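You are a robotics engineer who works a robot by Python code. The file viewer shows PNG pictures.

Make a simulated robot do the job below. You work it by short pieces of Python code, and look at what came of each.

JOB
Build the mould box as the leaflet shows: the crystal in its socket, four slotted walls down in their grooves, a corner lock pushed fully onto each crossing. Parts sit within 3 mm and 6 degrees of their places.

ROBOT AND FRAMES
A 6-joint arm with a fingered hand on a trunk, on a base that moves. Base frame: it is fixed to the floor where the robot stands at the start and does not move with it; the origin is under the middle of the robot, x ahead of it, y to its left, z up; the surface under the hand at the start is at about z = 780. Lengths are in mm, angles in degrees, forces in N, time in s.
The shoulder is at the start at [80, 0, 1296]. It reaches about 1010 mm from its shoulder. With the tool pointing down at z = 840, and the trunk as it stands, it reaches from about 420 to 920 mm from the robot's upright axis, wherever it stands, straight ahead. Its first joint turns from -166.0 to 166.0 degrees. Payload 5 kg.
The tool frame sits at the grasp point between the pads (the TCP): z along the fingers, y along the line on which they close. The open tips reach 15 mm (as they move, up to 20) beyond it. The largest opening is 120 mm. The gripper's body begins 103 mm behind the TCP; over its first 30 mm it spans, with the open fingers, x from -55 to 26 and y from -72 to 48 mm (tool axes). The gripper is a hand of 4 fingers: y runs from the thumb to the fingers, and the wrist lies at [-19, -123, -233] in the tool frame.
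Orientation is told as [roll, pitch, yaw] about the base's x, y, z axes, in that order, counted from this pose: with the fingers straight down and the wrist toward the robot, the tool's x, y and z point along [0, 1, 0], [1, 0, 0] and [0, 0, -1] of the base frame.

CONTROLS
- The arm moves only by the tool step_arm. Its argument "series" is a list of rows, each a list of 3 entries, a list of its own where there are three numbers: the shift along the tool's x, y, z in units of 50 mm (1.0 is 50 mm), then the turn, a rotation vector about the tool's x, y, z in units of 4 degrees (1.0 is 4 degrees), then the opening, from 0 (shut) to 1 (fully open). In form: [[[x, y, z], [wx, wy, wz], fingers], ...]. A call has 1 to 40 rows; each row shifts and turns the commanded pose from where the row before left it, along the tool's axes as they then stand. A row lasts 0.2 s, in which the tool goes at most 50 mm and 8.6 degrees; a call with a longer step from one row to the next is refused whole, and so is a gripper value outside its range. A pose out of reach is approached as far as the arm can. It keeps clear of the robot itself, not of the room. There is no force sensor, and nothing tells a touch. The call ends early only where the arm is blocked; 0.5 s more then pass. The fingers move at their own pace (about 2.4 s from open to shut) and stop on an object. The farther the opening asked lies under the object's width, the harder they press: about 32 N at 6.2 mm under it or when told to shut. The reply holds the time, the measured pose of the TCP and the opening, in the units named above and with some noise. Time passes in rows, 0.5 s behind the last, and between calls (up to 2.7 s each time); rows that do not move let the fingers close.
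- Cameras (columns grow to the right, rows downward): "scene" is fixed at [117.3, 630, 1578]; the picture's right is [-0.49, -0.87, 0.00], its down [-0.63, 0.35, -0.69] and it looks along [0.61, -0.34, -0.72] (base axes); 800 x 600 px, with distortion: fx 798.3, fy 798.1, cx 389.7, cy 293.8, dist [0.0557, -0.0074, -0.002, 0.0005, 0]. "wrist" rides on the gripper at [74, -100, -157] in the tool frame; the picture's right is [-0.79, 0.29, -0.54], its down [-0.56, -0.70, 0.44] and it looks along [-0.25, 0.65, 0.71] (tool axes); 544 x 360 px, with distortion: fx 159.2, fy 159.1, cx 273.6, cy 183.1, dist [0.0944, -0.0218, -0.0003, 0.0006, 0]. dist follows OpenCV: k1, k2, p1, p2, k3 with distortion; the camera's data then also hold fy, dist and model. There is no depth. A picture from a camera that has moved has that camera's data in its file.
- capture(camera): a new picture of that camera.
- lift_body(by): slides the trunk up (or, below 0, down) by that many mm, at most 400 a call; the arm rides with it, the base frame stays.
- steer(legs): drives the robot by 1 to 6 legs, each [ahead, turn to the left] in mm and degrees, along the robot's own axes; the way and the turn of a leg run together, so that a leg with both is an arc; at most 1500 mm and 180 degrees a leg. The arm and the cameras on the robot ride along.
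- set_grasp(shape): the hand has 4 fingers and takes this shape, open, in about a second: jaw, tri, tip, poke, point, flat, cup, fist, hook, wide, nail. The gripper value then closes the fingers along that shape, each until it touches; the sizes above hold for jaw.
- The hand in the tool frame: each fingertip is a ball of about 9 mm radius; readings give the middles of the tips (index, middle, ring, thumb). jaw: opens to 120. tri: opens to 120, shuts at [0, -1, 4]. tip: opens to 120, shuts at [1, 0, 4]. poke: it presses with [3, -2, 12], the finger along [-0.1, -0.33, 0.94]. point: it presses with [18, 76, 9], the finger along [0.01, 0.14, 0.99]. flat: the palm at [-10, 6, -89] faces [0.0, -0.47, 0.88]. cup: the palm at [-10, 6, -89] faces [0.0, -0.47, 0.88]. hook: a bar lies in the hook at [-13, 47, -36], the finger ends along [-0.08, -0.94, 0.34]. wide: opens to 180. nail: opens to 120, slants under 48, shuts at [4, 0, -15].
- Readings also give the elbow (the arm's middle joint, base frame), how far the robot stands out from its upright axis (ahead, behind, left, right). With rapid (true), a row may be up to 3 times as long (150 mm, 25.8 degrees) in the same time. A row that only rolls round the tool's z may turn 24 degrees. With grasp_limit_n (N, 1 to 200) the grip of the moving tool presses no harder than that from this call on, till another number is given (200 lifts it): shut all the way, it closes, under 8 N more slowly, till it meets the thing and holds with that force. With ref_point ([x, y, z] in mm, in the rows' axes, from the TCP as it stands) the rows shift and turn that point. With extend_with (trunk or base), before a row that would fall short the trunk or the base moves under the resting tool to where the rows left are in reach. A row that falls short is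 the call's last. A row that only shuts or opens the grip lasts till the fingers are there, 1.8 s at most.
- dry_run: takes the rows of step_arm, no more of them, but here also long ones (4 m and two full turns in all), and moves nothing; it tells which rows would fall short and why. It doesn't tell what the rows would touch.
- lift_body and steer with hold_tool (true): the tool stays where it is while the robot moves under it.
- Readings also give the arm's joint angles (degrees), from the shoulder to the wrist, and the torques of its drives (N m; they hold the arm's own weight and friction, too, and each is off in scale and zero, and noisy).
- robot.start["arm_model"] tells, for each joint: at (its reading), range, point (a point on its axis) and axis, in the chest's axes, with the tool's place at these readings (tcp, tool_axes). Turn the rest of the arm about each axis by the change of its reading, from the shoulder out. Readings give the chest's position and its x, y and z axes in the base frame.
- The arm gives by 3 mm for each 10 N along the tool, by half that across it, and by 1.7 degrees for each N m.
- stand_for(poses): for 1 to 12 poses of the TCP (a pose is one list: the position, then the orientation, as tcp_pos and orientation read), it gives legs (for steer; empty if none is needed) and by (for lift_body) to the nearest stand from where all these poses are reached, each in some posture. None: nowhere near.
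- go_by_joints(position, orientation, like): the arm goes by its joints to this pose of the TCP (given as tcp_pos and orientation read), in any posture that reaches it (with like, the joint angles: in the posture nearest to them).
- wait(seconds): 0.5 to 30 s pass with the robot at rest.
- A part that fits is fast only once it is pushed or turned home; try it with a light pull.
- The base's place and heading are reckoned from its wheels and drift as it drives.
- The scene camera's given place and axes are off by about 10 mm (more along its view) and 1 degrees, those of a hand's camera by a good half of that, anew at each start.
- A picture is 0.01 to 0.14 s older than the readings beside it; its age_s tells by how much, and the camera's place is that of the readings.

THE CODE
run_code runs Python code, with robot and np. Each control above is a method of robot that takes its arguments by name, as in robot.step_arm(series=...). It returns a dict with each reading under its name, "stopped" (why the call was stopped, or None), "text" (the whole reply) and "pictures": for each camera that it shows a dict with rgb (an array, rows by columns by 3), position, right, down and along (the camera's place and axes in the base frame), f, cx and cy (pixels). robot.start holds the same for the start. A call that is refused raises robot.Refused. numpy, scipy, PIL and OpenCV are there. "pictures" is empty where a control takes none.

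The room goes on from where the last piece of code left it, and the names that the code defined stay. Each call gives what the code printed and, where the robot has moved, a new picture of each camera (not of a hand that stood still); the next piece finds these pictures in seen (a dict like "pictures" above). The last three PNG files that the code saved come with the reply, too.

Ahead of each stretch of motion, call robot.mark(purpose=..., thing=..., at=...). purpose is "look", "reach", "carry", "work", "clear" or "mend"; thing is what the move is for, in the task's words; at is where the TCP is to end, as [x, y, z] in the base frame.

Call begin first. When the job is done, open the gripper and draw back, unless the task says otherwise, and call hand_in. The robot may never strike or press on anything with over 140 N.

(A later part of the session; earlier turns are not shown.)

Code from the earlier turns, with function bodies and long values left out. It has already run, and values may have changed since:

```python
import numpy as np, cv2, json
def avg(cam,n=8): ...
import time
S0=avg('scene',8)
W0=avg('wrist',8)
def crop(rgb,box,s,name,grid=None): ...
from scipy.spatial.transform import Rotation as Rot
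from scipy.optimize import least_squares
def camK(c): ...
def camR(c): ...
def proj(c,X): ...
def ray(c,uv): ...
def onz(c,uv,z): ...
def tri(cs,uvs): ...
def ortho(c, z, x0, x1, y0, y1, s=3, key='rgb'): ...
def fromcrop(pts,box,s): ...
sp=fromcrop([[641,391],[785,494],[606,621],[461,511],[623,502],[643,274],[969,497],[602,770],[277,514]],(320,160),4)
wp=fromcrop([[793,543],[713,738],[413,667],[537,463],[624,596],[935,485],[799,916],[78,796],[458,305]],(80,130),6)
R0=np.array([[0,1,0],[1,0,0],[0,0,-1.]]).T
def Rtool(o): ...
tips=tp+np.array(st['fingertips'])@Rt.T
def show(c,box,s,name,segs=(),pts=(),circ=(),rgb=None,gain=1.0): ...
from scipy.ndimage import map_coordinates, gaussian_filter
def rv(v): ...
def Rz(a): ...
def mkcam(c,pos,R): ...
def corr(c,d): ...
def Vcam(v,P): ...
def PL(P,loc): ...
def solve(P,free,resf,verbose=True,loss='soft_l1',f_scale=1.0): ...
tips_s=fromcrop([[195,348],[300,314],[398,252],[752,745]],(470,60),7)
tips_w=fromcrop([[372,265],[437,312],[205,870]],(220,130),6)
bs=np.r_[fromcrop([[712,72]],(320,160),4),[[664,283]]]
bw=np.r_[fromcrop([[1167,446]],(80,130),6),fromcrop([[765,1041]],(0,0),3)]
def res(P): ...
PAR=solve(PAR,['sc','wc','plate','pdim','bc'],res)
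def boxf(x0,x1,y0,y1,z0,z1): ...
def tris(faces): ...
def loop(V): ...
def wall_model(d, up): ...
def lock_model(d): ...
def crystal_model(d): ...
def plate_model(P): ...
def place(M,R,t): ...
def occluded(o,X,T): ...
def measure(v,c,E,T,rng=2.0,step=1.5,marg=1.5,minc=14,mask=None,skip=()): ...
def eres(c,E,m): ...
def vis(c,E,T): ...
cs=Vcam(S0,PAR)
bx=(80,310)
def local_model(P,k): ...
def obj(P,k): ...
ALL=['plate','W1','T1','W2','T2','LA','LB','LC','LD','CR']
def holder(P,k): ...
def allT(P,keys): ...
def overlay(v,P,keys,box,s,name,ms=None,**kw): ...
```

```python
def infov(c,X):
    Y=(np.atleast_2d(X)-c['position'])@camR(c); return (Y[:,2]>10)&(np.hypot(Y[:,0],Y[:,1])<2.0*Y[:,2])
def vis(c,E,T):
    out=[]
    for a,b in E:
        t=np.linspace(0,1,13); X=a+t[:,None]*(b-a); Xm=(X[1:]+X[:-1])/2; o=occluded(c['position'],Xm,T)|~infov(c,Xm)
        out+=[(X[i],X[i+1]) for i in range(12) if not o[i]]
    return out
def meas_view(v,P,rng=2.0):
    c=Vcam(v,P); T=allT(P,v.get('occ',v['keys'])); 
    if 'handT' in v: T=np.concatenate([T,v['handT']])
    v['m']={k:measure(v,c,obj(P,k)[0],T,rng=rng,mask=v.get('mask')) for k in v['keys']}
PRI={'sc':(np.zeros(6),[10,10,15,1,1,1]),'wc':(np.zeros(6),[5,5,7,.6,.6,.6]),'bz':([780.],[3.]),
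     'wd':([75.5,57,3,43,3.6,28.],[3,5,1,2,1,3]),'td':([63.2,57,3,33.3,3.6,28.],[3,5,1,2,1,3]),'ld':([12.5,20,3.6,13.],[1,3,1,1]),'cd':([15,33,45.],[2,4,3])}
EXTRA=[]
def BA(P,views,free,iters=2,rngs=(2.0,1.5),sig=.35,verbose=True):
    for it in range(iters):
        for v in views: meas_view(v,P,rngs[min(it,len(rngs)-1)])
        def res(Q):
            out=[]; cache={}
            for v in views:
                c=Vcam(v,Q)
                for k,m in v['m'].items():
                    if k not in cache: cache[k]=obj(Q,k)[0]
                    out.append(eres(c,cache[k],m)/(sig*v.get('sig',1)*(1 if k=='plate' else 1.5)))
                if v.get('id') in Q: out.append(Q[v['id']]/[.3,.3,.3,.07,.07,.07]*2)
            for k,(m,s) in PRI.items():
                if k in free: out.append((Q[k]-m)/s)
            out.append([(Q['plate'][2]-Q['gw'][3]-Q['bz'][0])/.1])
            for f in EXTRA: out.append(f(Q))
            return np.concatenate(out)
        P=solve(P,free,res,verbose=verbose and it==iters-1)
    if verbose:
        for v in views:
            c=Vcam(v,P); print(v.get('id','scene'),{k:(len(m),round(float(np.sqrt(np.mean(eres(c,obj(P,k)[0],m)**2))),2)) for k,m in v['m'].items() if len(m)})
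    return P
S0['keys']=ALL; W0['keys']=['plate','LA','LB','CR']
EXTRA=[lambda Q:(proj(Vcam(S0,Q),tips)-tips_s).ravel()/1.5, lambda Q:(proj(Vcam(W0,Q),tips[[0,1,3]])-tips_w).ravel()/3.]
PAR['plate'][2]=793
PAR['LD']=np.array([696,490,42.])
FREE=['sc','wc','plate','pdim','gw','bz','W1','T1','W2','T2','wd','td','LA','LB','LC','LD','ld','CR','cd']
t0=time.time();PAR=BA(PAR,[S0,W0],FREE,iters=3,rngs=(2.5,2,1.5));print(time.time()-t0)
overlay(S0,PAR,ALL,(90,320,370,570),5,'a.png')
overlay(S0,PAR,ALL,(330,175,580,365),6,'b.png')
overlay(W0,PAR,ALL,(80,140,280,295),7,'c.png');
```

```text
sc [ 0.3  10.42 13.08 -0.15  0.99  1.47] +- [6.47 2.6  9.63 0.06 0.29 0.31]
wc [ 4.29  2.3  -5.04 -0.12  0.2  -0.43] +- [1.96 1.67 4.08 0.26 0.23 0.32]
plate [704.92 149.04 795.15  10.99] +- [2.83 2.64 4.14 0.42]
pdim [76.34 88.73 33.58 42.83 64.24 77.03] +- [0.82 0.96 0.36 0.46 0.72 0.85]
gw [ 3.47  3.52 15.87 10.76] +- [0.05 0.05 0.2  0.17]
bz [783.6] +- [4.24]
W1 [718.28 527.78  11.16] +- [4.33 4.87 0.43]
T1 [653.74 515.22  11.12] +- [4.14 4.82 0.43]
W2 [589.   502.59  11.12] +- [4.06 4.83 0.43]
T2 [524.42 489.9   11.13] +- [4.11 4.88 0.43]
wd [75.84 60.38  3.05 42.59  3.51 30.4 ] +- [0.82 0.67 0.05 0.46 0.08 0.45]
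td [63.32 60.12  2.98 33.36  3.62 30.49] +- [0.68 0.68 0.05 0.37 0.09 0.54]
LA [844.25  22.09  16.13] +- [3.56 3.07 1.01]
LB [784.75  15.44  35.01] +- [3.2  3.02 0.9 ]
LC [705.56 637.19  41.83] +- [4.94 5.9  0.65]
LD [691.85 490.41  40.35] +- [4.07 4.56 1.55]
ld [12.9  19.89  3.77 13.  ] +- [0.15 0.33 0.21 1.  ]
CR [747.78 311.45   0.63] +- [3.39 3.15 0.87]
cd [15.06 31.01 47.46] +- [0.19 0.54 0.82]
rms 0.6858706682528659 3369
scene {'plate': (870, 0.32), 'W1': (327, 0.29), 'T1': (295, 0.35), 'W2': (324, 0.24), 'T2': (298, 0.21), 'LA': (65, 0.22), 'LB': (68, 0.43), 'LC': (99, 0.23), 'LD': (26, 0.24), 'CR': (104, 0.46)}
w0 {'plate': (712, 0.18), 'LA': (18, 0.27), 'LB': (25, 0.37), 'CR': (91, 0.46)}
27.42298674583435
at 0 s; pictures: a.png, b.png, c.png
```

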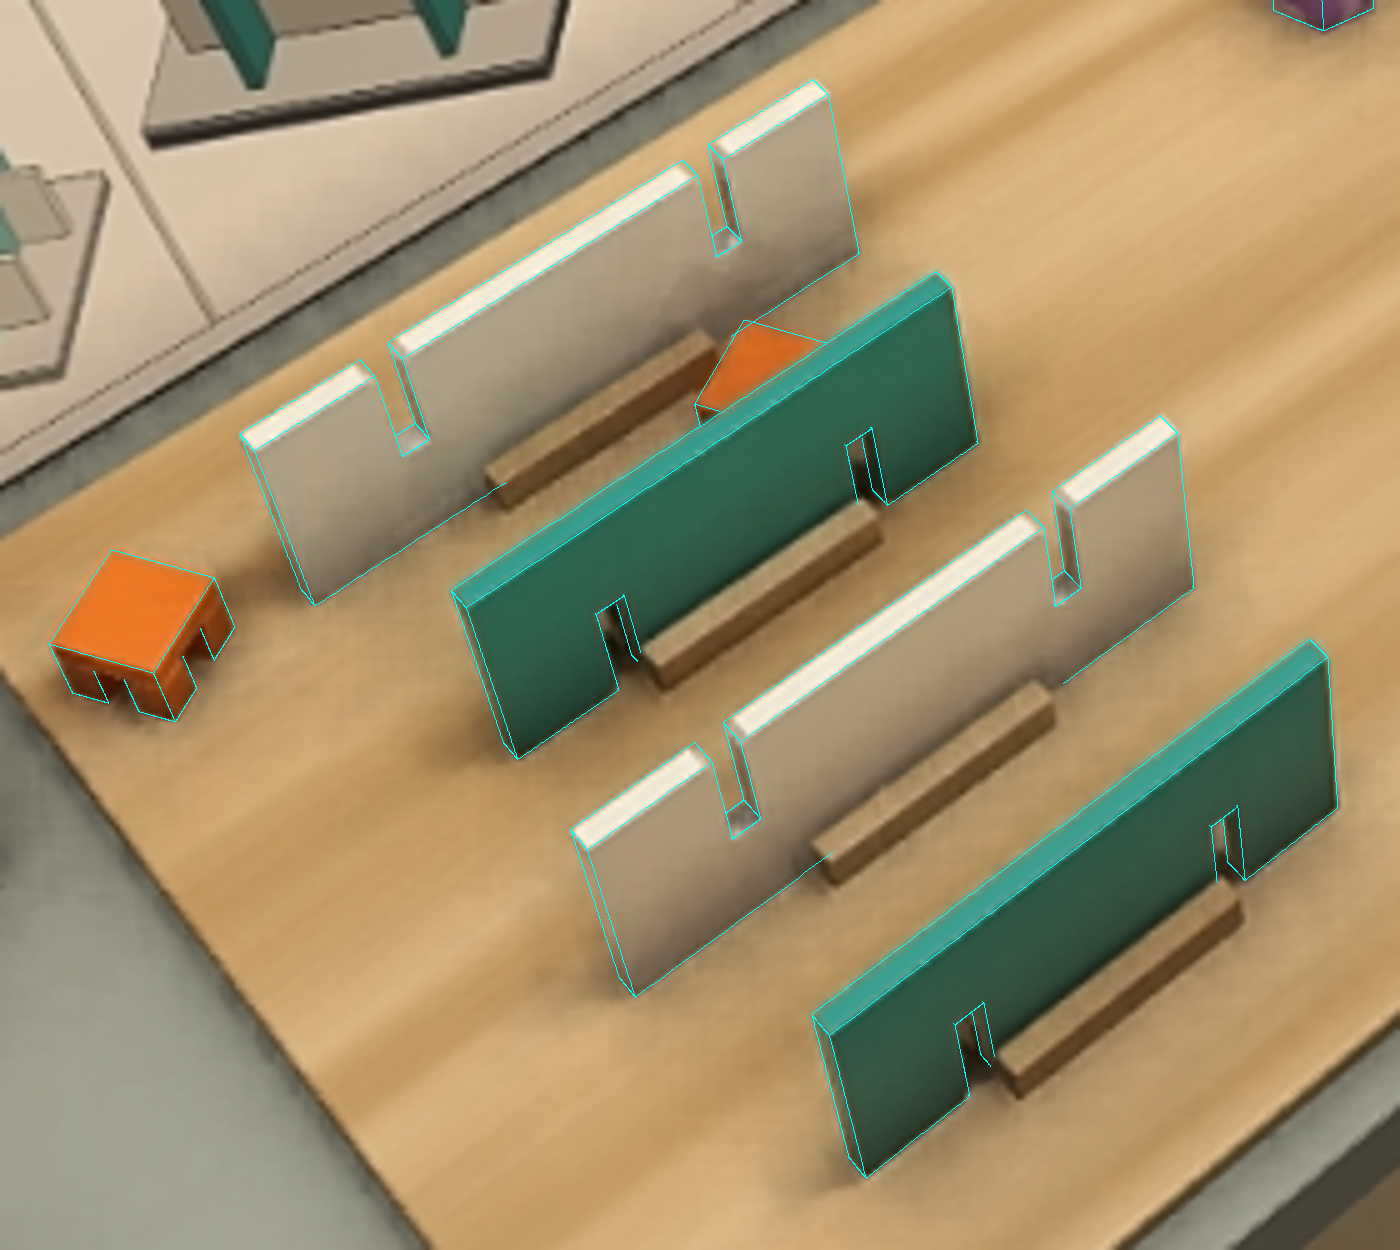

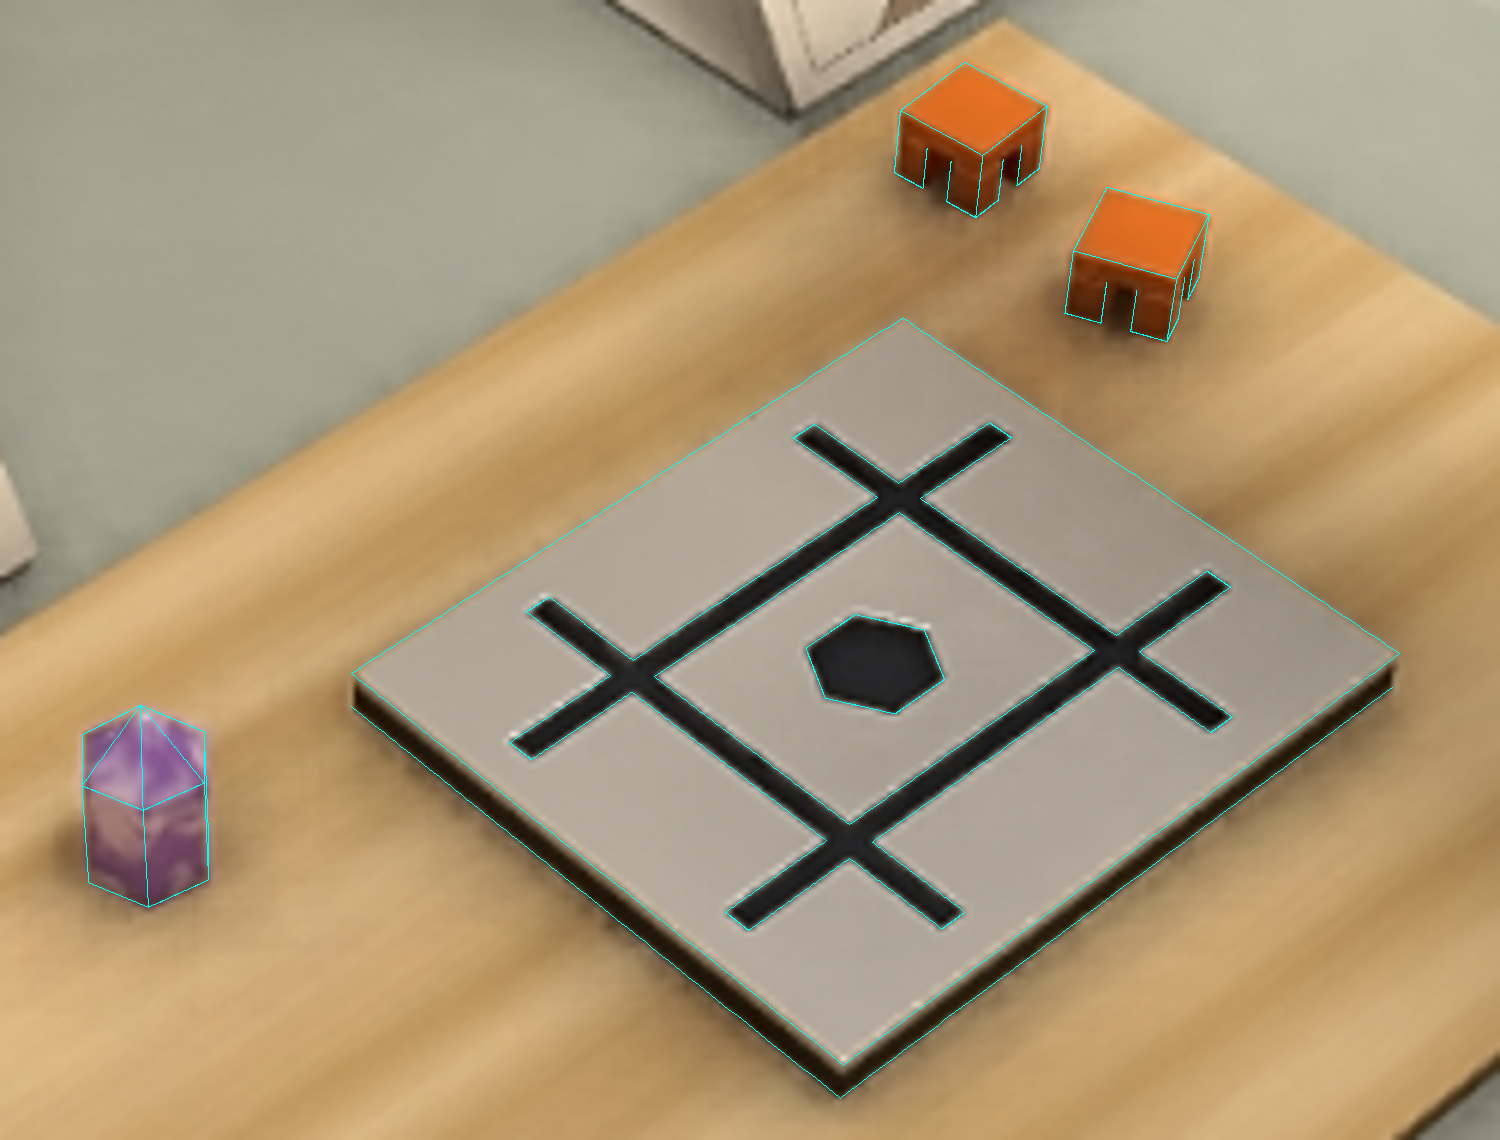

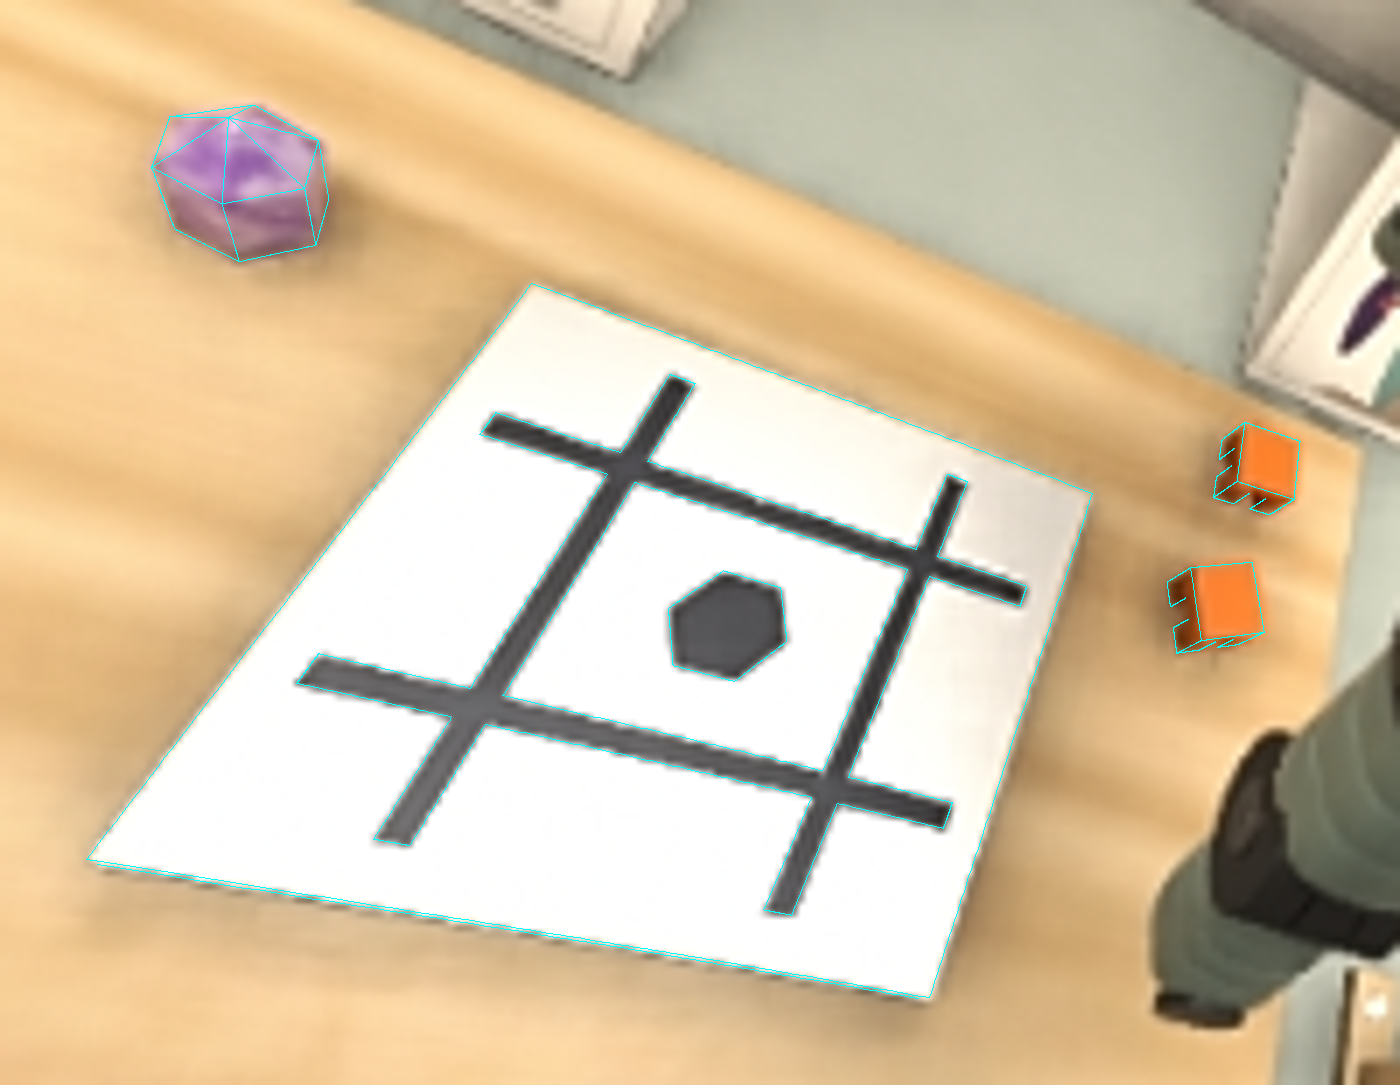

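```python
AM=robot.start['arm_model']; JA=np.array(AM['at']); JP=np.array(AM['point']); JX=np.array(AM['axis']); JR=np.array(AM['range'])
act=[0,1,3,4,5,6]
def fk(q,full=False):
    R=np.eye(3);t=np.zeros(3);pts=[]
    for i in range(7):
        pts.append(R@JP[i]+t)
        if i==2: continue
        Ri=rv(JX[i]/np.linalg.norm(JX[i])*(q[i]-JA[i])); t=t+R@(JP[i]-Ri@JP[i]); R=R@Ri
    p=R@np.array(AM['tcp'])+t; Rt=R@np.array(AM['tool_axes']).T
    return (p,Rt,pts) if full else (p,Rt)
def ik(p,R,base=(0,0,0),cz=1296,q0=None):
    Rb=Rz(base[2]); pl=Rb.T@(np.array(p)-[base[0],base[1],cz]); Rl=Rb.T@R
    q0=JA.copy() if q0 is None else np.array(q0,float)
    def f(x):
        q=np.zeros(7);q[act]=x; a,b=fk(q); return np.r_[a-pl,Rot.from_matrix(b@Rl.T).as_rotvec()*300]
    r=least_squares(f,np.clip(q0[act],JR[act,0]+.1,JR[act,1]-.1),bounds=(JR[act,0],JR[act,1])); q=np.zeros(7);q[act]=r.x
    return q,np.linalg.norm(r.fun)
def RY(y): return Rtool([0,0,y])
POS={'CR':([748,311,805],1),'sock':([705,149,815],11),'W1':([718,528,835],11),'W1up':([718,528,920],11),'W2':([589,503,835],11),'T1':([654,515,835],11),'T2':([524,490,835],11),
'Wn':([672,143,845],11),'Wf':([738,155,845],11),'Tl+':([697,191,845],101),'Tr+':([713,107,845],101),'Tr+up':([713,107,930],101),'Tl-':([697,191,845],-79),'Tr-':([713,107,845],-79),
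'LA':([844,22,803],16),'LB':([785,15,803],35),'LC':([706,637,803],42),'LCup':([706,637,890],42),'LD':([692,490,803],40)}
for base,cz in [((0,0,0),1296),((0,0,0),1150),((79,8,11),1296),((70,12,18),1296)]:
    print(base,cz)
    for k,(p,y) in POS.items():
        q,e=ik(p,RY(y),base,cz); print('  ',k,q.round(0),round(e,1))
print(robot.stand_for(poses=[[*map(float,p),0,0,y] for k,(p,y) in POS.items() if k in('CR','W1','W1up','T2','Tl+','Tr+','Tr+up','LA','LB','LC','LCup')])['text'])
```

```text
(0, 0, 0) 1296
   CR [-28.  37.   0.  66. -17. -70.  28.] 0.0
   sock [-12.  23.   0.  92.  -1. -78.   1.] 0.0
   W1 [-43.  62.   0.  22. -23. -54.  41.] 0.0
   W1up [-43.  60.   0.  41. -20. -70.  34.] 0.0
   W2 [-50.  36.   0.  73. -22. -80.  37.] 0.0
   T1 [-46.  45.   0.  56. -21. -71.  36.] 0.0
   T2 [-54.  29.   0.  86. -24. -87.  38.] 0.0
   Wn [-12.  20.   0. 102.  -1. -86.   1.] 0.0
   Wf [-12.  29.   0.  88.  -0. -80.   1.] 0.0
   Tl+ [  -6.   47.    0.   55.   38. -102.  -86.] 0.0
   Tr+ [   1.   49.    0.   50.   38. -105.  -94.] 0.0
   Tr+up [   1.   52.    0.   59.   40. -114.  -86.] 0.0
   Tl- [ -28.   44.    0.   60.  -38. -112.   95.] 0.0
   Tr- [ -21.   41.    0.   66.  -39. -110.   87.] 0.0
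   LA [  3.  44.   0.  54.  13. -63. -21.] 0.0
   LB [  7.  38.   0.  65.  24. -75. -42.] 0.0
   LC [-45.  65.   0.  12.  -3. -35.   5.] 53.2
   LCup [-45.  71.   0.  12.  -3. -43.   4.] 31.6
   LD [-37.  46.   0.  50.   2. -59.  -4.] 0.0
(0, 0, 0) 1150
   CR [-28.  44.   0.  79. -16. -89.  22.] 0.0
   sock [-12.  33.   0. 103.  -1. -99.   1.] 0.0
   W1 [-43.  62.   0.  47. -19. -77.  31.] 0.0
   W1up [-43.  68.   0.  49. -19. -85.  28.] 0.0
   W2 [-50.  45.   0.  84. -22. -97.  30.] 0.0
   T1 [-46.  52.   0.  68. -20. -89.  30.] 0.0
   T2 [ -54.   39.    0.   96.  -25. -104.   30.] 0.0
   Wn [ -12.   33.    0.  111.   -1. -106.    1.] 0.0
   Wf [-12.  39.   0.  97.  -0. -99.   1.] 0.0
   Tl+ [  -6.   54.    0.   65.   42. -115.  -74.] 7.6
   Tr+ [   1.   58.    0.   57.   42. -115.  -83.] 21.3
   Tr+up [   1.   72.    0.   39.   42. -115.  -84.] 49.2
   Tl- [ -28.   54.    0.   59.  -43. -115.   86.] 56.3
   Tr- [ -21.   48.    0.   73.  -45. -115.   75.] 45.3
   LA [  3.  49.   0.  69.  11. -82. -17.] 0.0
   LB [  7.  44.   0.  78.  24. -93. -34.] 0.0
   LC [-45.  76.   0.  12.  -2. -48.   4.] 22.0
   LCup [-45.  82.   0.  12.  -2. -56.   3.] 15.1
   LD [-37.  51.   0.  65.   2. -79.  -3.] 0.0
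(79, 8, 11) 1296
   CR [-19.  25.   0.  87. -17. -79.  27.] 0.0
   sock [  0.  13.   0. 108.   0. -84.  -0.] 0.0
   W1 [-35.  42.   0.  62. -21. -74.  35.] 0.0
   W1up [-35.  46.   0.  70. -20. -85.  31.] 0.0
   W2 [-43.  27.   0.  90. -24. -88.  38.] 0.0
   T1 [-39.  34.   0.  78. -22. -82.  36.] 0.0
   T2 [-49.  21.   0. 100. -27. -94.  40.] 0.0
   Wn [  0.  10.   0. 117.   0. -90.  -0.] 0.0
   Wf [  0.  19.   0. 105.   0. -86.  -0.] 0.0
   Tl+ [   6.   34.    0.   80.   40. -112.  -80.] 0.0
   Tr+ [  14.   36.    0.   76.   40. -115.  -88.] 3.5
   Tr+up [  14.   39.    0.   80.   44. -115.  -81.] 50.4
   Tl- [ -18.   31.    0.   82.  -41. -115.   90.] 30.0
   Tr- [ -10.   28.    0.   88.  -42. -115.   81.] 12.0
   LA [ 16.  31.   0.  78.  13. -74. -21.] 0.0
   LB [ 21.  26.   0.  85.  25. -84. -41.] 0.0
   LC [-37.  58.   0.  26.  -5. -47.   8.] 0.0
   LCup [-37.  56.   0.  45.  -4. -64.   6.] 0.0
   LD [-28.  32.   0.  75.   0. -70.  -1.] 0.0
(70, 12, 18) 1296
   CR [-10.  26.   0.  86. -16. -79.  25.] 0.0
   sock [  9.  14.   0. 107.   1. -83.  -2.] 0.0
   W1 [-27.  42.   0.  63. -20. -74.  34.] 0.0
   W1up [-27.  45.   0.  71. -20. -84.  30.] 0.0
   W2 [-34.  26.   0.  91. -23. -88.  36.] 0.0
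   T1 [-30.  33.   0.  79. -22. -82.  34.] 0.0
   T2 [-40.  20.   0. 101. -26. -93.  39.] 0.0
   Wn [  9.  11.   0. 115.   1. -90.  -2.] 0.0
   Wf [  9.  20.   0. 103.   1. -86.  -2.] 0.0
   Tl+ [  14.   35.    0.   77.   40. -112.  -82.] 0.0
   Tr+ [  22.   38.    0.   72.   40. -115.  -89.] 0.9
   Tr+up [  22.   41.    0.   75.   44. -115.  -83.] 48.0
   Tl- [ -10.   31.    0.   81.  -41. -115.   89.] 23.1
   Tr- [  -2.   29.    0.   87.  -41. -115.   80.] 4.4
   LA [ 25.  33.   0.  74.  14. -73. -23.] 0.0
   LB [ 29.  28.   0.  82.  26. -83. -43.] 0.0
   LC [-28.  57.   0.  28.  -3. -48.   6.] 0.0
   LCup [-28.  55.   0.  46.  -3. -64.   5.] 0.0
   LD [-20.  32.   0.  75.   1. -70.  -2.] 0.0
legs: None
by: None
at 0 s; pictures: scene, wrist
```

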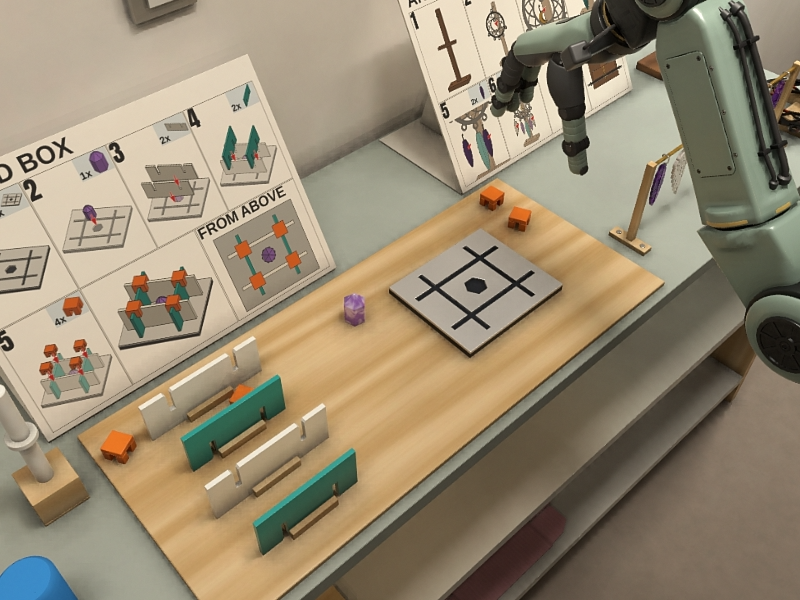

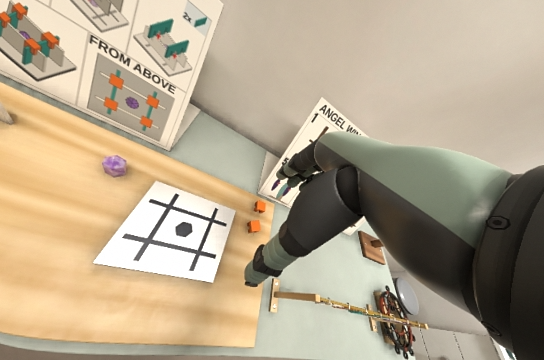

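```python
cs=Vcam(S0,PAR); cw=Vcam(W0,PAR)
w3=lambda p:fromcrop([p],(0,0),3)[0]
print('leaflet BR',tri([cs,cw],[[335,269],w3([510,452])]))
print('leaflet TR',tri([cs,cw],[[247,54],w3([671,12])]))
print('leaflet BL',onz(cs,[[50,441]],780))
print('leaflet2 BL',tri([cs,cw],[[462,193],w3([776,581])]))
print('leaflet2 BR',onz(cs,[[633,88]],780))
print('stand top',tri([cs,cw],[[651,164],w3([950,895])]))
print('stand foot',onz(cs,[[630,241]],790))
print('table edge',onz(cs,[[712,262],[300,598],[500,432]],780))
print('post',onz(cs,[[50,490]],820))
print('board',onz(cs,[[78,437],[498,178],[664,283]],783))
```

```text
leaflet BR (array([852.76, 285.91, 772.9 ]), [np.float64(1.6277702031446575), np.float64(1.627770203144493)])
leaflet TR (array([ 999.12,  314.45, 1041.7 ]), [np.float64(0.8556220084422581), np.float64(0.8556220084423279)])
leaflet BL [[763.86 701.06 780.  ]]
leaflet2 BL (array([899.37,  34.88, 769.44]), [np.float64(0.8306635296978077), np.float64(0.8306635296978465)])
leaflet2 BR [[ 973.16 -379.47  780.  ]]
stand top (array([ 677.91, -102.51,  913.75]), [np.float64(0.6752980037706612), np.float64(0.6752980037708376)])
stand foot [[667.51 -91.22 790.  ]]
table edge [[ 583.38 -166.6   780.  ]
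 [ 451.45  538.07  780.  ]
 [ 506.47  252.78  780.  ]]
post [[670.52 712.72 820.  ]]
board [[750.27 672.35 783.  ]
 [888.15 -23.55 783.  ]
 [585.52 -78.58 783.  ]]
at 0 s; pictures: none, as the robot has not moved
```

```python
from scipy.spatial.transform import Slerp
CMD={'p':np.array([710.8,73.3,1008.2]),'R':RY(0),'g':1.0}
LOG=[]
def mkrows(wps,smooth=True):
    # wps: list of (pos,R,grip,rows for that leg)
    ps=[CMD['p']];Rs=[CMD['R']];gs=[CMD['g']];ts=[0.]
    for p,R,g,n in wps:
        ps.append(np.array(ps[-1] if p is None else p,float));Rs.append(Rs[-1] if R is None else R);gs.append(gs[-1] if g is None else g);ts.append(ts[-1]+n)
    N=int(np.ceil(ts[-1]-1e-9)); ts=np.array(ts)*N/ts[-1]; ts[-1]=N
    tt=np.arange(N+1.)
    Pp=np.stack([np.interp(tt,ts,np.array(ps)[:,k]) for k in range(3)],1); G=np.interp(tt,ts,gs)
    Rr=Slerp(ts,Rot.from_matrix(Rs))(tt); W=(Rr*Rot.from_matrix(Rs[0]).inv()).as_rotvec()
    if smooth:
        def sm(A):
            A=np.concatenate([A[:1],A,A[-1:]]); return (A[1:]+A[:-1])/2
        Pp,W=sm(Pp),sm(W); G=np.r_[G,G[-1]]
    Rm=[Rot.from_rotvec(w).as_matrix()@Rs[0] for w in W]
    rows=[]
    for i in range(1,len(Pp)):
        s=Rm[i-1].T@(Pp[i]-Pp[i-1])/50; w=np.degrees(Rot.from_matrix(Rm[i-1].T@Rm[i]).as_rotvec())/4
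        assert np.linalg.norm(s)<=1 and np.linalg.norm(w)<=2.15,(i,s,w)
        rows.append([[round(float(x),5) for x in s],[round(float(x),5) for x in w],round(float(np.clip(G[i],0,1)),4)])
    return rows,Pp,Rm,G
def rep(r):
    global LAST
    LAST={k:v for k,v in r.items() if k!='pictures'}; LOG.append((dict(CMD),LAST))
    e=np.array(r['tcp_pos'])-CMD['p']; w=np.degrees(Rot.from_matrix(Rtool(r['orientation'])@CMD['R'].T).as_rotvec())
    print('t',r['t'],'stopped',r['stopped'],'tcp',r['tcp_pos'],r['orientation'],'err',e,w,'width',r['gripper_width'])
    print('   tips',r['fingertips'],'q',r['joint angles'],'tau',r['joint torques'],'chest',r['chest position'])
def go(wps,smooth=True,dry=False,**kw):
    rows,Pp,Rm,G=mkrows(wps,smooth)
    if dry:
        print(len(rows),robot.dry_run(series=rows)['text']); return Pp,Rm
    r=robot.step_arm(series=rows,**kw)
    CMD.update(p=Pp[-1],R=Rm[-1],g=float(G[-1])); rep(r)
    if r['stopped']: print(r['text'])
    return r
VIEWS={}
def snap(id,keys,n=6,scene=True):
    v=avg('wrist',n); v.update(kind='wrist',id=id,keys=keys,rd=LAST,cmd=dict(CMD)); VIEWS[id]=v; PAR[id]=np.zeros(6)
    if scene:
        s=avg('scene',2); s.update(kind='scene',keys=keys,rd=LAST); v['S']=s
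    return v
robot.mark(purpose='reach',thing='crystal',at=[748,311,807])
r=robot.set_grasp(shape='tip'); print(r['text'])
wp=[([742,285,905],RY(0.5),0.55,6),([748,311,862],RY(0.6),0.5,2)]
go(wp,dry=True)
r=go(wp); print(r['text'])
```

```text
t: 0.9
tcp_pos: [710.9, 73.1, 1008.4]
orientation: [0.0, -0.1, 0.0]
gripper_width: 116.1
shape: tip
fingertips: [[0.9, 64.0, 4.7], [-12.3, -3.2, -49.0], [-32.8, -8.5, -62.4], [0.5, -68.6, 2.3]]
joint angles: [-6.1, 36.8, 0.0, 106.1, -3.8, -106.1, 3.8]
joint torques: [0.23, 24.75, 2.33, 5.17, -0.04, 1.3, -0.02]
elbow: [355.3, 28.4, 991.4]
trunk travel left (down, up): [-575.0, 265.0]
robot x, y, heading: [-1.9, -0.2, 0.2]
stands out: [787.0, 296.0, 338.0, 338.0]
chest position: [0.1, 0.5, 1295.8]
chest axes: [[1.0, 0.0, 0.0], [0.0, 1.0, 0.0], [0.0, 0.0, 1.0]]
9 every row is in reach
fingertips at the last pose, as now bent (base frame): [[812.0, 313.0, 857.0], [744.0, 299.0, 911.0], [740.0, 278.0, 925.0], [678.0, 310.0, 860.0]]
t 3.2 stopped None tcp [748.8, 310.7, 863.0] [-0.1, 0.0, 0.4] err [ 0.8 -0.3  1. ] [-0.1 -0.  -0.2] width 57.9
   tips [[0.1, 38.5, 4.6], [-12.1, -3.6, -55.1], [-32.9, -7.5, -65.0], [1.3, -39.1, 3.1]] q [-28.0, 39.4, 0.0, 72.2, -16.5, -78.4, 26.0] tau [1.1, 27.54, 2.14, 8.31, -0.48, 1.27, -0.04] chest [0.1, 0.6, 1295.8]
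t: 3.2
tcp_pos: [748.8, 310.7, 863.0]
orientation: [-0.1, 0.0, 0.4]
gripper_width: 57.9
shape: tip
fingertips: [[0.1, 38.5, 4.6], [-12.1, -3.6, -55.1], [-32.9, -7.5, -65.0], [1.3, -39.1, 3.1]]
joint angles: [-28.0, 39.4, 0.0, 72.2, -16.5, -78.4, 26.0]
joint torques: [1.1, 27.54, 2.14, 8.31, -0.48, 1.27, -0.04]
elbow: [333.9, 132.1, 1005.0]
joints allow a turn about the tool's z of: [60.0, -90.0]
trunk travel left (down, up): [-575.0, 265.0]
robot x, y, heading: [-1.9, -0.2, 0.2]
stands out: [814.0, 296.0, 401.0, 338.0]
chest position: [0.1, 0.6, 1295.8]
chest axes: [[1.0, 0.0, -0.0001], [0.0, 1.0, -0.0001], [0.0001, 0.0001, 1.0]]
at 3 s; pictures: scene, wrist
```

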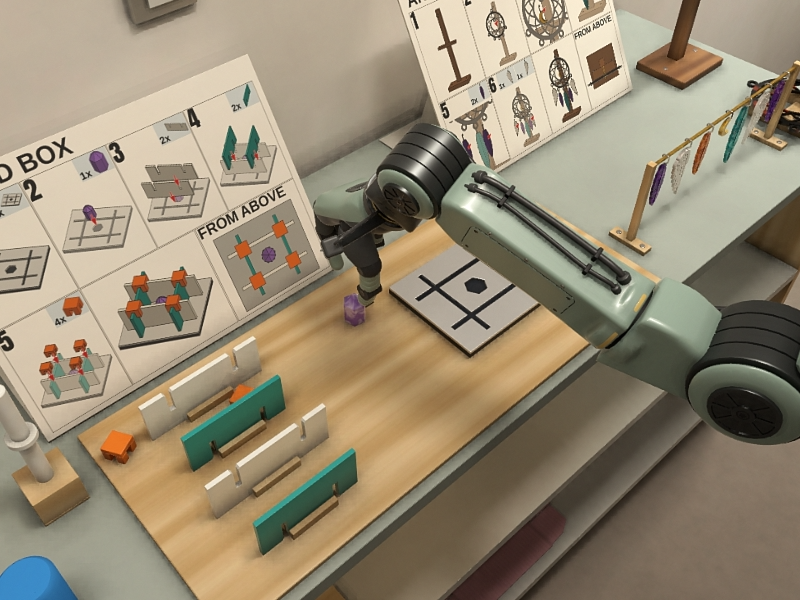

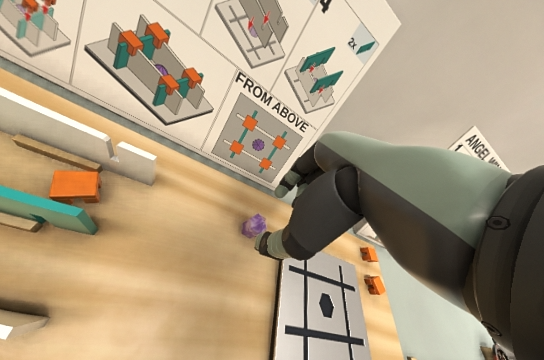

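```python
VIEWS['w0']=W0; W0['rd']={k:v for k,v in robot.start.items() if k!='pictures'}
v=snap('w1',['plate','LA','LB','CR','W1','T1','W2','LD'],n=8)
v['occ']=ALL
np.set_printoptions(precision=3)
for w in (W0,v):
    Rt=Rtool(w['rd']['orientation']); print(Rt.T@(w['position']-w['rd']['tcp_pos']), (Rt.T@camR(w)).ravel())
    p,R=fk(w['rd']['joint angles']); print('fk',p+w['rd']['chest position'], np.degrees(Rot.from_matrix(R@R0.T).as_rotvec()))
np.set_printoptions(precision=2)
overlay(v,PAR,ALL,(0,70,400,360),4,'a.png')
crop(v['rgb'],(0,70,200,360),5,'b.png')
crop(v['rgb'],(225,150,400,360),6,'c.png')
```

```text
[  74.1   -100.028 -155.975] [-0.789 -0.56  -0.252  0.29  -0.701  0.651 -0.541  0.441  0.716]
fk [ 710.625   73.13  1007.658] [-0.006  0.078 -0.082]
[  72.621  -99.294 -157.027] [-0.791 -0.56  -0.249  0.29  -0.699  0.653 -0.54   0.445  0.715]
fk [748.729 311.282 861.881] [-0.037  0.059  0.467]
at 3 s; pictures: a.png, b.png, c.png
```

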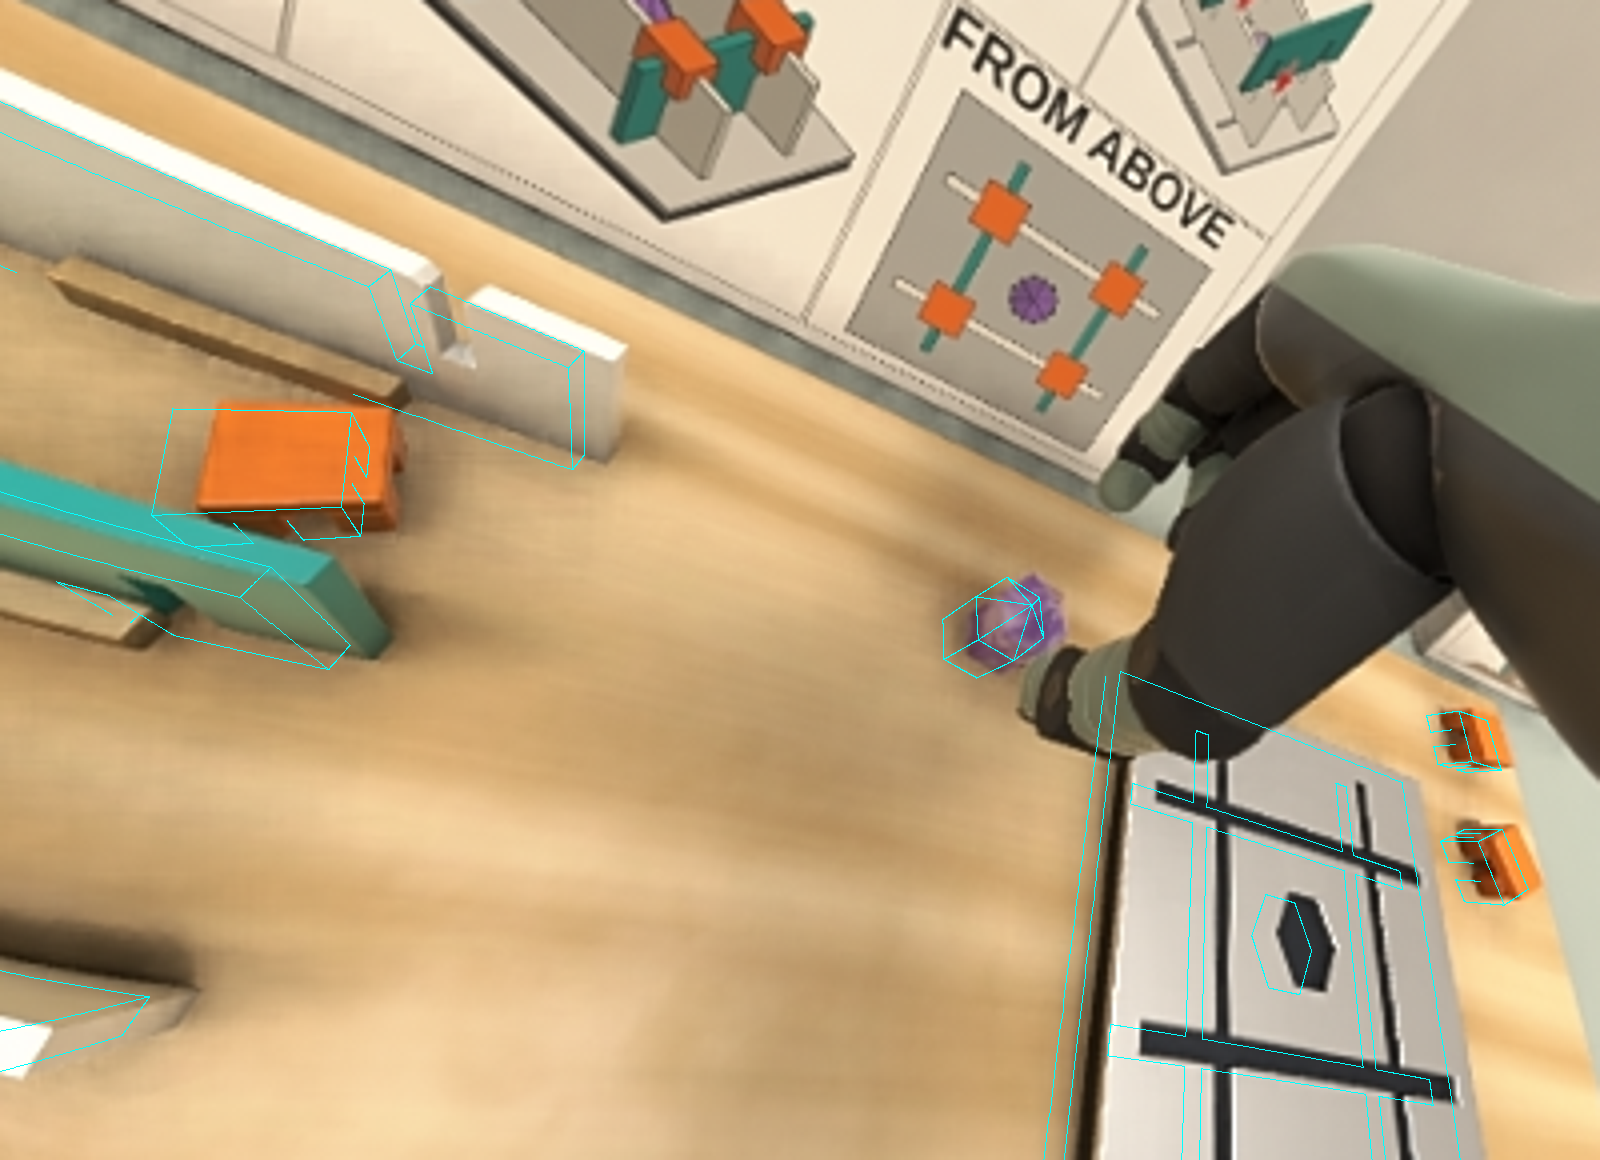

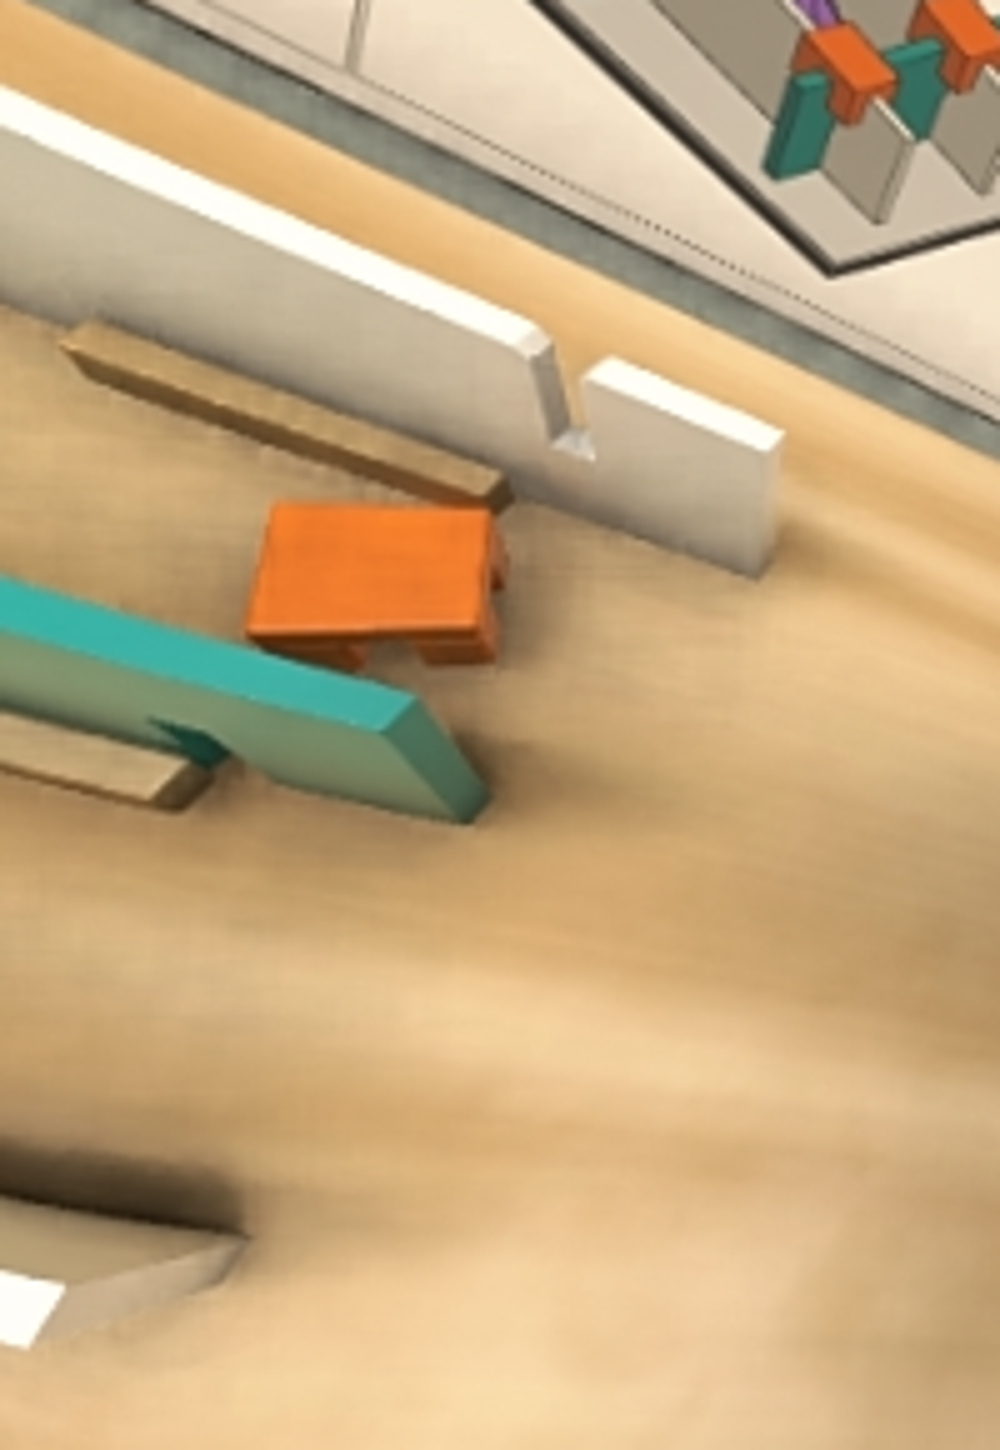

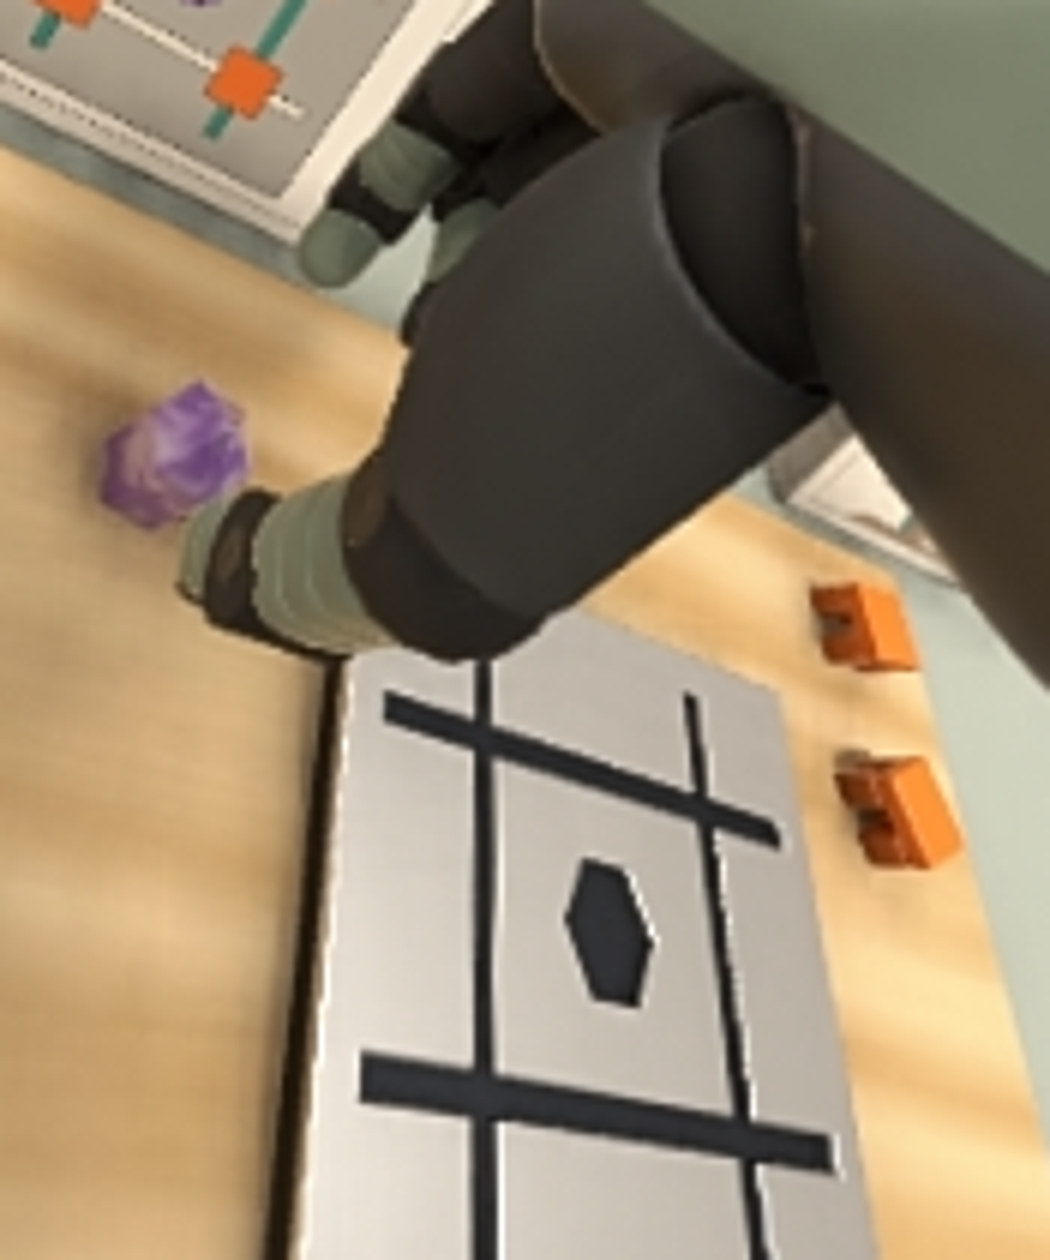

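```python
w1=VIEWS['w1']
uv1=fromcrop([[1223,813],[1373,866],[1222,1047],[1395,1081],[1306,942],[610,362],[627,344],[607,461],[308,586],[332,558],[375,657],[393,637]],(0,70),4)
def OB(P,k,loc): p=P[k]; return np.atleast_2d(np.array(loc,float))@Rz(p[2]).T+[p[0],p[1],P['bz'][0]]
def e1(Q):
    a,b,g1,g2,_,_=Q['pdim']; L,H=Q['wd'][:2]; Lt,Ht=Q['td'][:2]
    X=np.r_[PL(Q,[[g1,g2,0],[g1,-g2,0],[-g1,g2,0],[-g1,-g2,0],[0,0,0]]),OB(Q,'W1',[[-3,-L,H],[3,-L,H],[-3,-L,0]]),OB(Q,'T1',[[-3,-Lt,Ht],[3,-Lt,Ht],[-3,-Lt,0],[3,-Lt,0]])]
    return (proj(Vcam(w1,Q),X)-uv1).ravel()/.3
EX0=list(EXTRA); EXTRA=EX0+[e1]
PAR=BA(PAR,[S0,W0],FREE,iters=1,rngs=(1.5,))
print(e1(PAR)*.3)
def polymask(v,pts,box=(0,0),s=1):
    m=np.zeros(v['rgb'].shape[:2],np.uint8); cv2.fillPoly(m,[np.round(fromcrop(pts,box,s)).astype(np.int32)],1); return m>0
w1['mask']=polymask(w1,[[1005,720],[1020,660],[1060,635],[1130,620],[1160,520],[1090,500],[1300,230],[1700,230],[1700,900],[1580,790],[1440,610],[1230,775],[1100,770]],(0,70),4)
EXTRA=EX0
PAR=BA(PAR,[S0,W0,w1],FREE+['w0','w1'] if PAR.setdefault('w0',np.zeros(6)) is not None else FREE,iters=3,rngs=(3,2,1.5))
overlay(w1,PAR,ALL,(0,70,400,360),4,'a.png');
```

```text
sc [-10.77   1.75  35.27  -0.24   1.72   2.29] +- [2.29 1.36 3.95 0.05 0.11 0.07]
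wc [ 1.55  1.46 -3.98 -0.47  0.61  0.53] +- [1.49 1.38 3.85 0.14 0.07 0.07]
plate [704.03 151.   804.16   9.88] +- [2.53 2.42 2.57 0.11]
pdim [74.25 86.25 32.68 41.63 62.52 74.89] +- [0.07 0.08 0.04 0.05 0.21 0.19]
gw [ 3.37  3.43 15.44 10.59] +- [0.03 0.03 0.1  0.12]
bz [792.88] +- [2.61]
W1 [724.56 519.37  10.03] +- [2.57 2.39 0.12]
T1 [661.48 508.34   9.98] +- [2.55 2.4  0.13]
W2 [598.19 497.22   9.96] +- [2.55 2.41 0.12]
T2 [535.06 486.08   9.98] +- [2.54 2.44 0.13]
wd [73.86 58.87  2.97 41.49  3.41 29.66] +- [0.12 0.17 0.04 0.08 0.06 0.31]
td [61.68 58.59  2.91 32.5   3.54 29.5 ] +- [0.1  0.21 0.03 0.09 0.08 0.43]
LA [837.01  25.08  15.03] +- [2.62 2.45 0.92]
LB [779.03  19.7   33.95] +- [2.6  2.45 0.76]
LC [714.31 626.22  40.72] +- [2.61 2.39 0.5 ]
LD [698.06 483.49  39.22] +- [2.57 2.4  1.49]
ld [12.56 19.41  3.67 13.  ] +- [0.06 0.25 0.2  1.  ]
CR [748.81 308.26  -0.65] +- [2.54 2.4  0.76]
cd [14.65 30.33 46.34] +- [0.1  0.38 0.6 ]
rms 0.7105312595607676 3393
scene {'plate': (868, 0.32), 'W1': (327, 0.29), 'T1': (295, 0.35), 'W2': (324, 0.24), 'T2': (297, 0.21), 'LA': (65, 0.22), 'LB': (70, 0.43), 'LC': (99, 0.23), 'LD': (26, 0.24), 'CR': (104, 0.45)}
w0 {'plate': (712, 0.18), 'LA': (18, 0.28), 'LB': (25, 0.35), 'CR': (92, 0.45)}
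[-0.06 -0.38 -0.73 -1.37 -0.08  0.25  0.41 -0.56  0.08 -0.51  0.22  0.25 -0.42  0.56 -0.15  1.26 -1.35  0.18  0.23 -0.46 -0.04  1.22  0.78  0.05]
sc [-0.28  1.86 35.26 -0.27  1.18  1.97] +- [2.56 1.3  4.   0.04 0.11 0.11]
wc [ 0.56  3.95 -3.41 -0.07  0.78  0.19] +- [1.42 1.35 3.82 0.11 0.07 0.12]
plate [704.58 149.98 803.4   10.37] +- [2.5  2.34 2.57 0.15]
pdim [74.27 86.16 32.73 41.55 62.56 74.66] +- [0.12 0.14 0.06 0.07 0.23 0.18]
gw [ 3.44  3.35 15.43 10.62] +- [0.02 0.03 0.08 0.1 ]
bz [791.02] +- [2.58]
W1 [723.01 518.1   10.48] +- [2.77 2.36 0.16]
T1 [659.69 506.51  10.48] +- [2.73 2.38 0.17]
W2 [596.35 494.51  10.46] +- [2.69 2.41 0.16]
T2 [533.05 482.85  10.52] +- [2.67 2.45 0.17]
wd [74.14 58.84  3.   41.57  3.47 30.03] +- [0.14 0.16 0.02 0.09 0.05 0.24]
td [61.83 58.64  2.91 32.58  3.55 29.75] +- [0.12 0.19 0.02 0.1  0.08 0.37]
LA [839.41  24.89  16.17] +- [2.55 2.39 0.79]
LB [781.71  18.96  34.42] +- [2.53 2.38 0.65]
LC [711.63 625.25  41.27] +- [2.9  2.41 0.52]
LD [696.13 482.34  39.25] +- [2.71 2.37 0.33]
ld [12.55 19.53  3.62 13.  ] +- [0.04 0.17 0.14 1.  ]
CR [748.25 307.3   -1.14] +- [2.59 2.33 0.69]
cd [14.52 30.93 47.57] +- [0.09 0.28 0.49]
w0 [ 0.04 -0.38 -0.21  0.03 -0.02  0.02] +- [0.16 0.57 0.32 0.05 0.04 0.04]
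w1 [-0.03  0.45  0.2  -0.03  0.02 -0.02] +- [0.16 0.63 0.31 0.05 0.04 0.03]
rms 0.7281645791863542 4873
scene {'plate': (867, 0.32), 'W1': (328, 0.29), 'T1': (294, 0.35), 'W2': (322, 0.25), 'T2': (297, 0.21), 'LA': (67, 0.23), 'LB': (72, 0.42), 'LC': (99, 0.23), 'LD': (26, 0.37), 'CR': (108, 0.46)}
w0 {'plate': (711, 0.19), 'LA': (18, 0.32), 'LB': (24, 0.36), 'CR': (89, 0.43)}
w1 {'plate': (615, 0.25), 'LA': (43, 0.42), 'LB': (55, 0.41), 'CR': (74, 0.53), 'W1': (307, 0.28), 'T1': (218, 0.18), 'W2': (51, 0.41), 'LD': (129, 0.37)}
at 3 s; pictures: a.png
```

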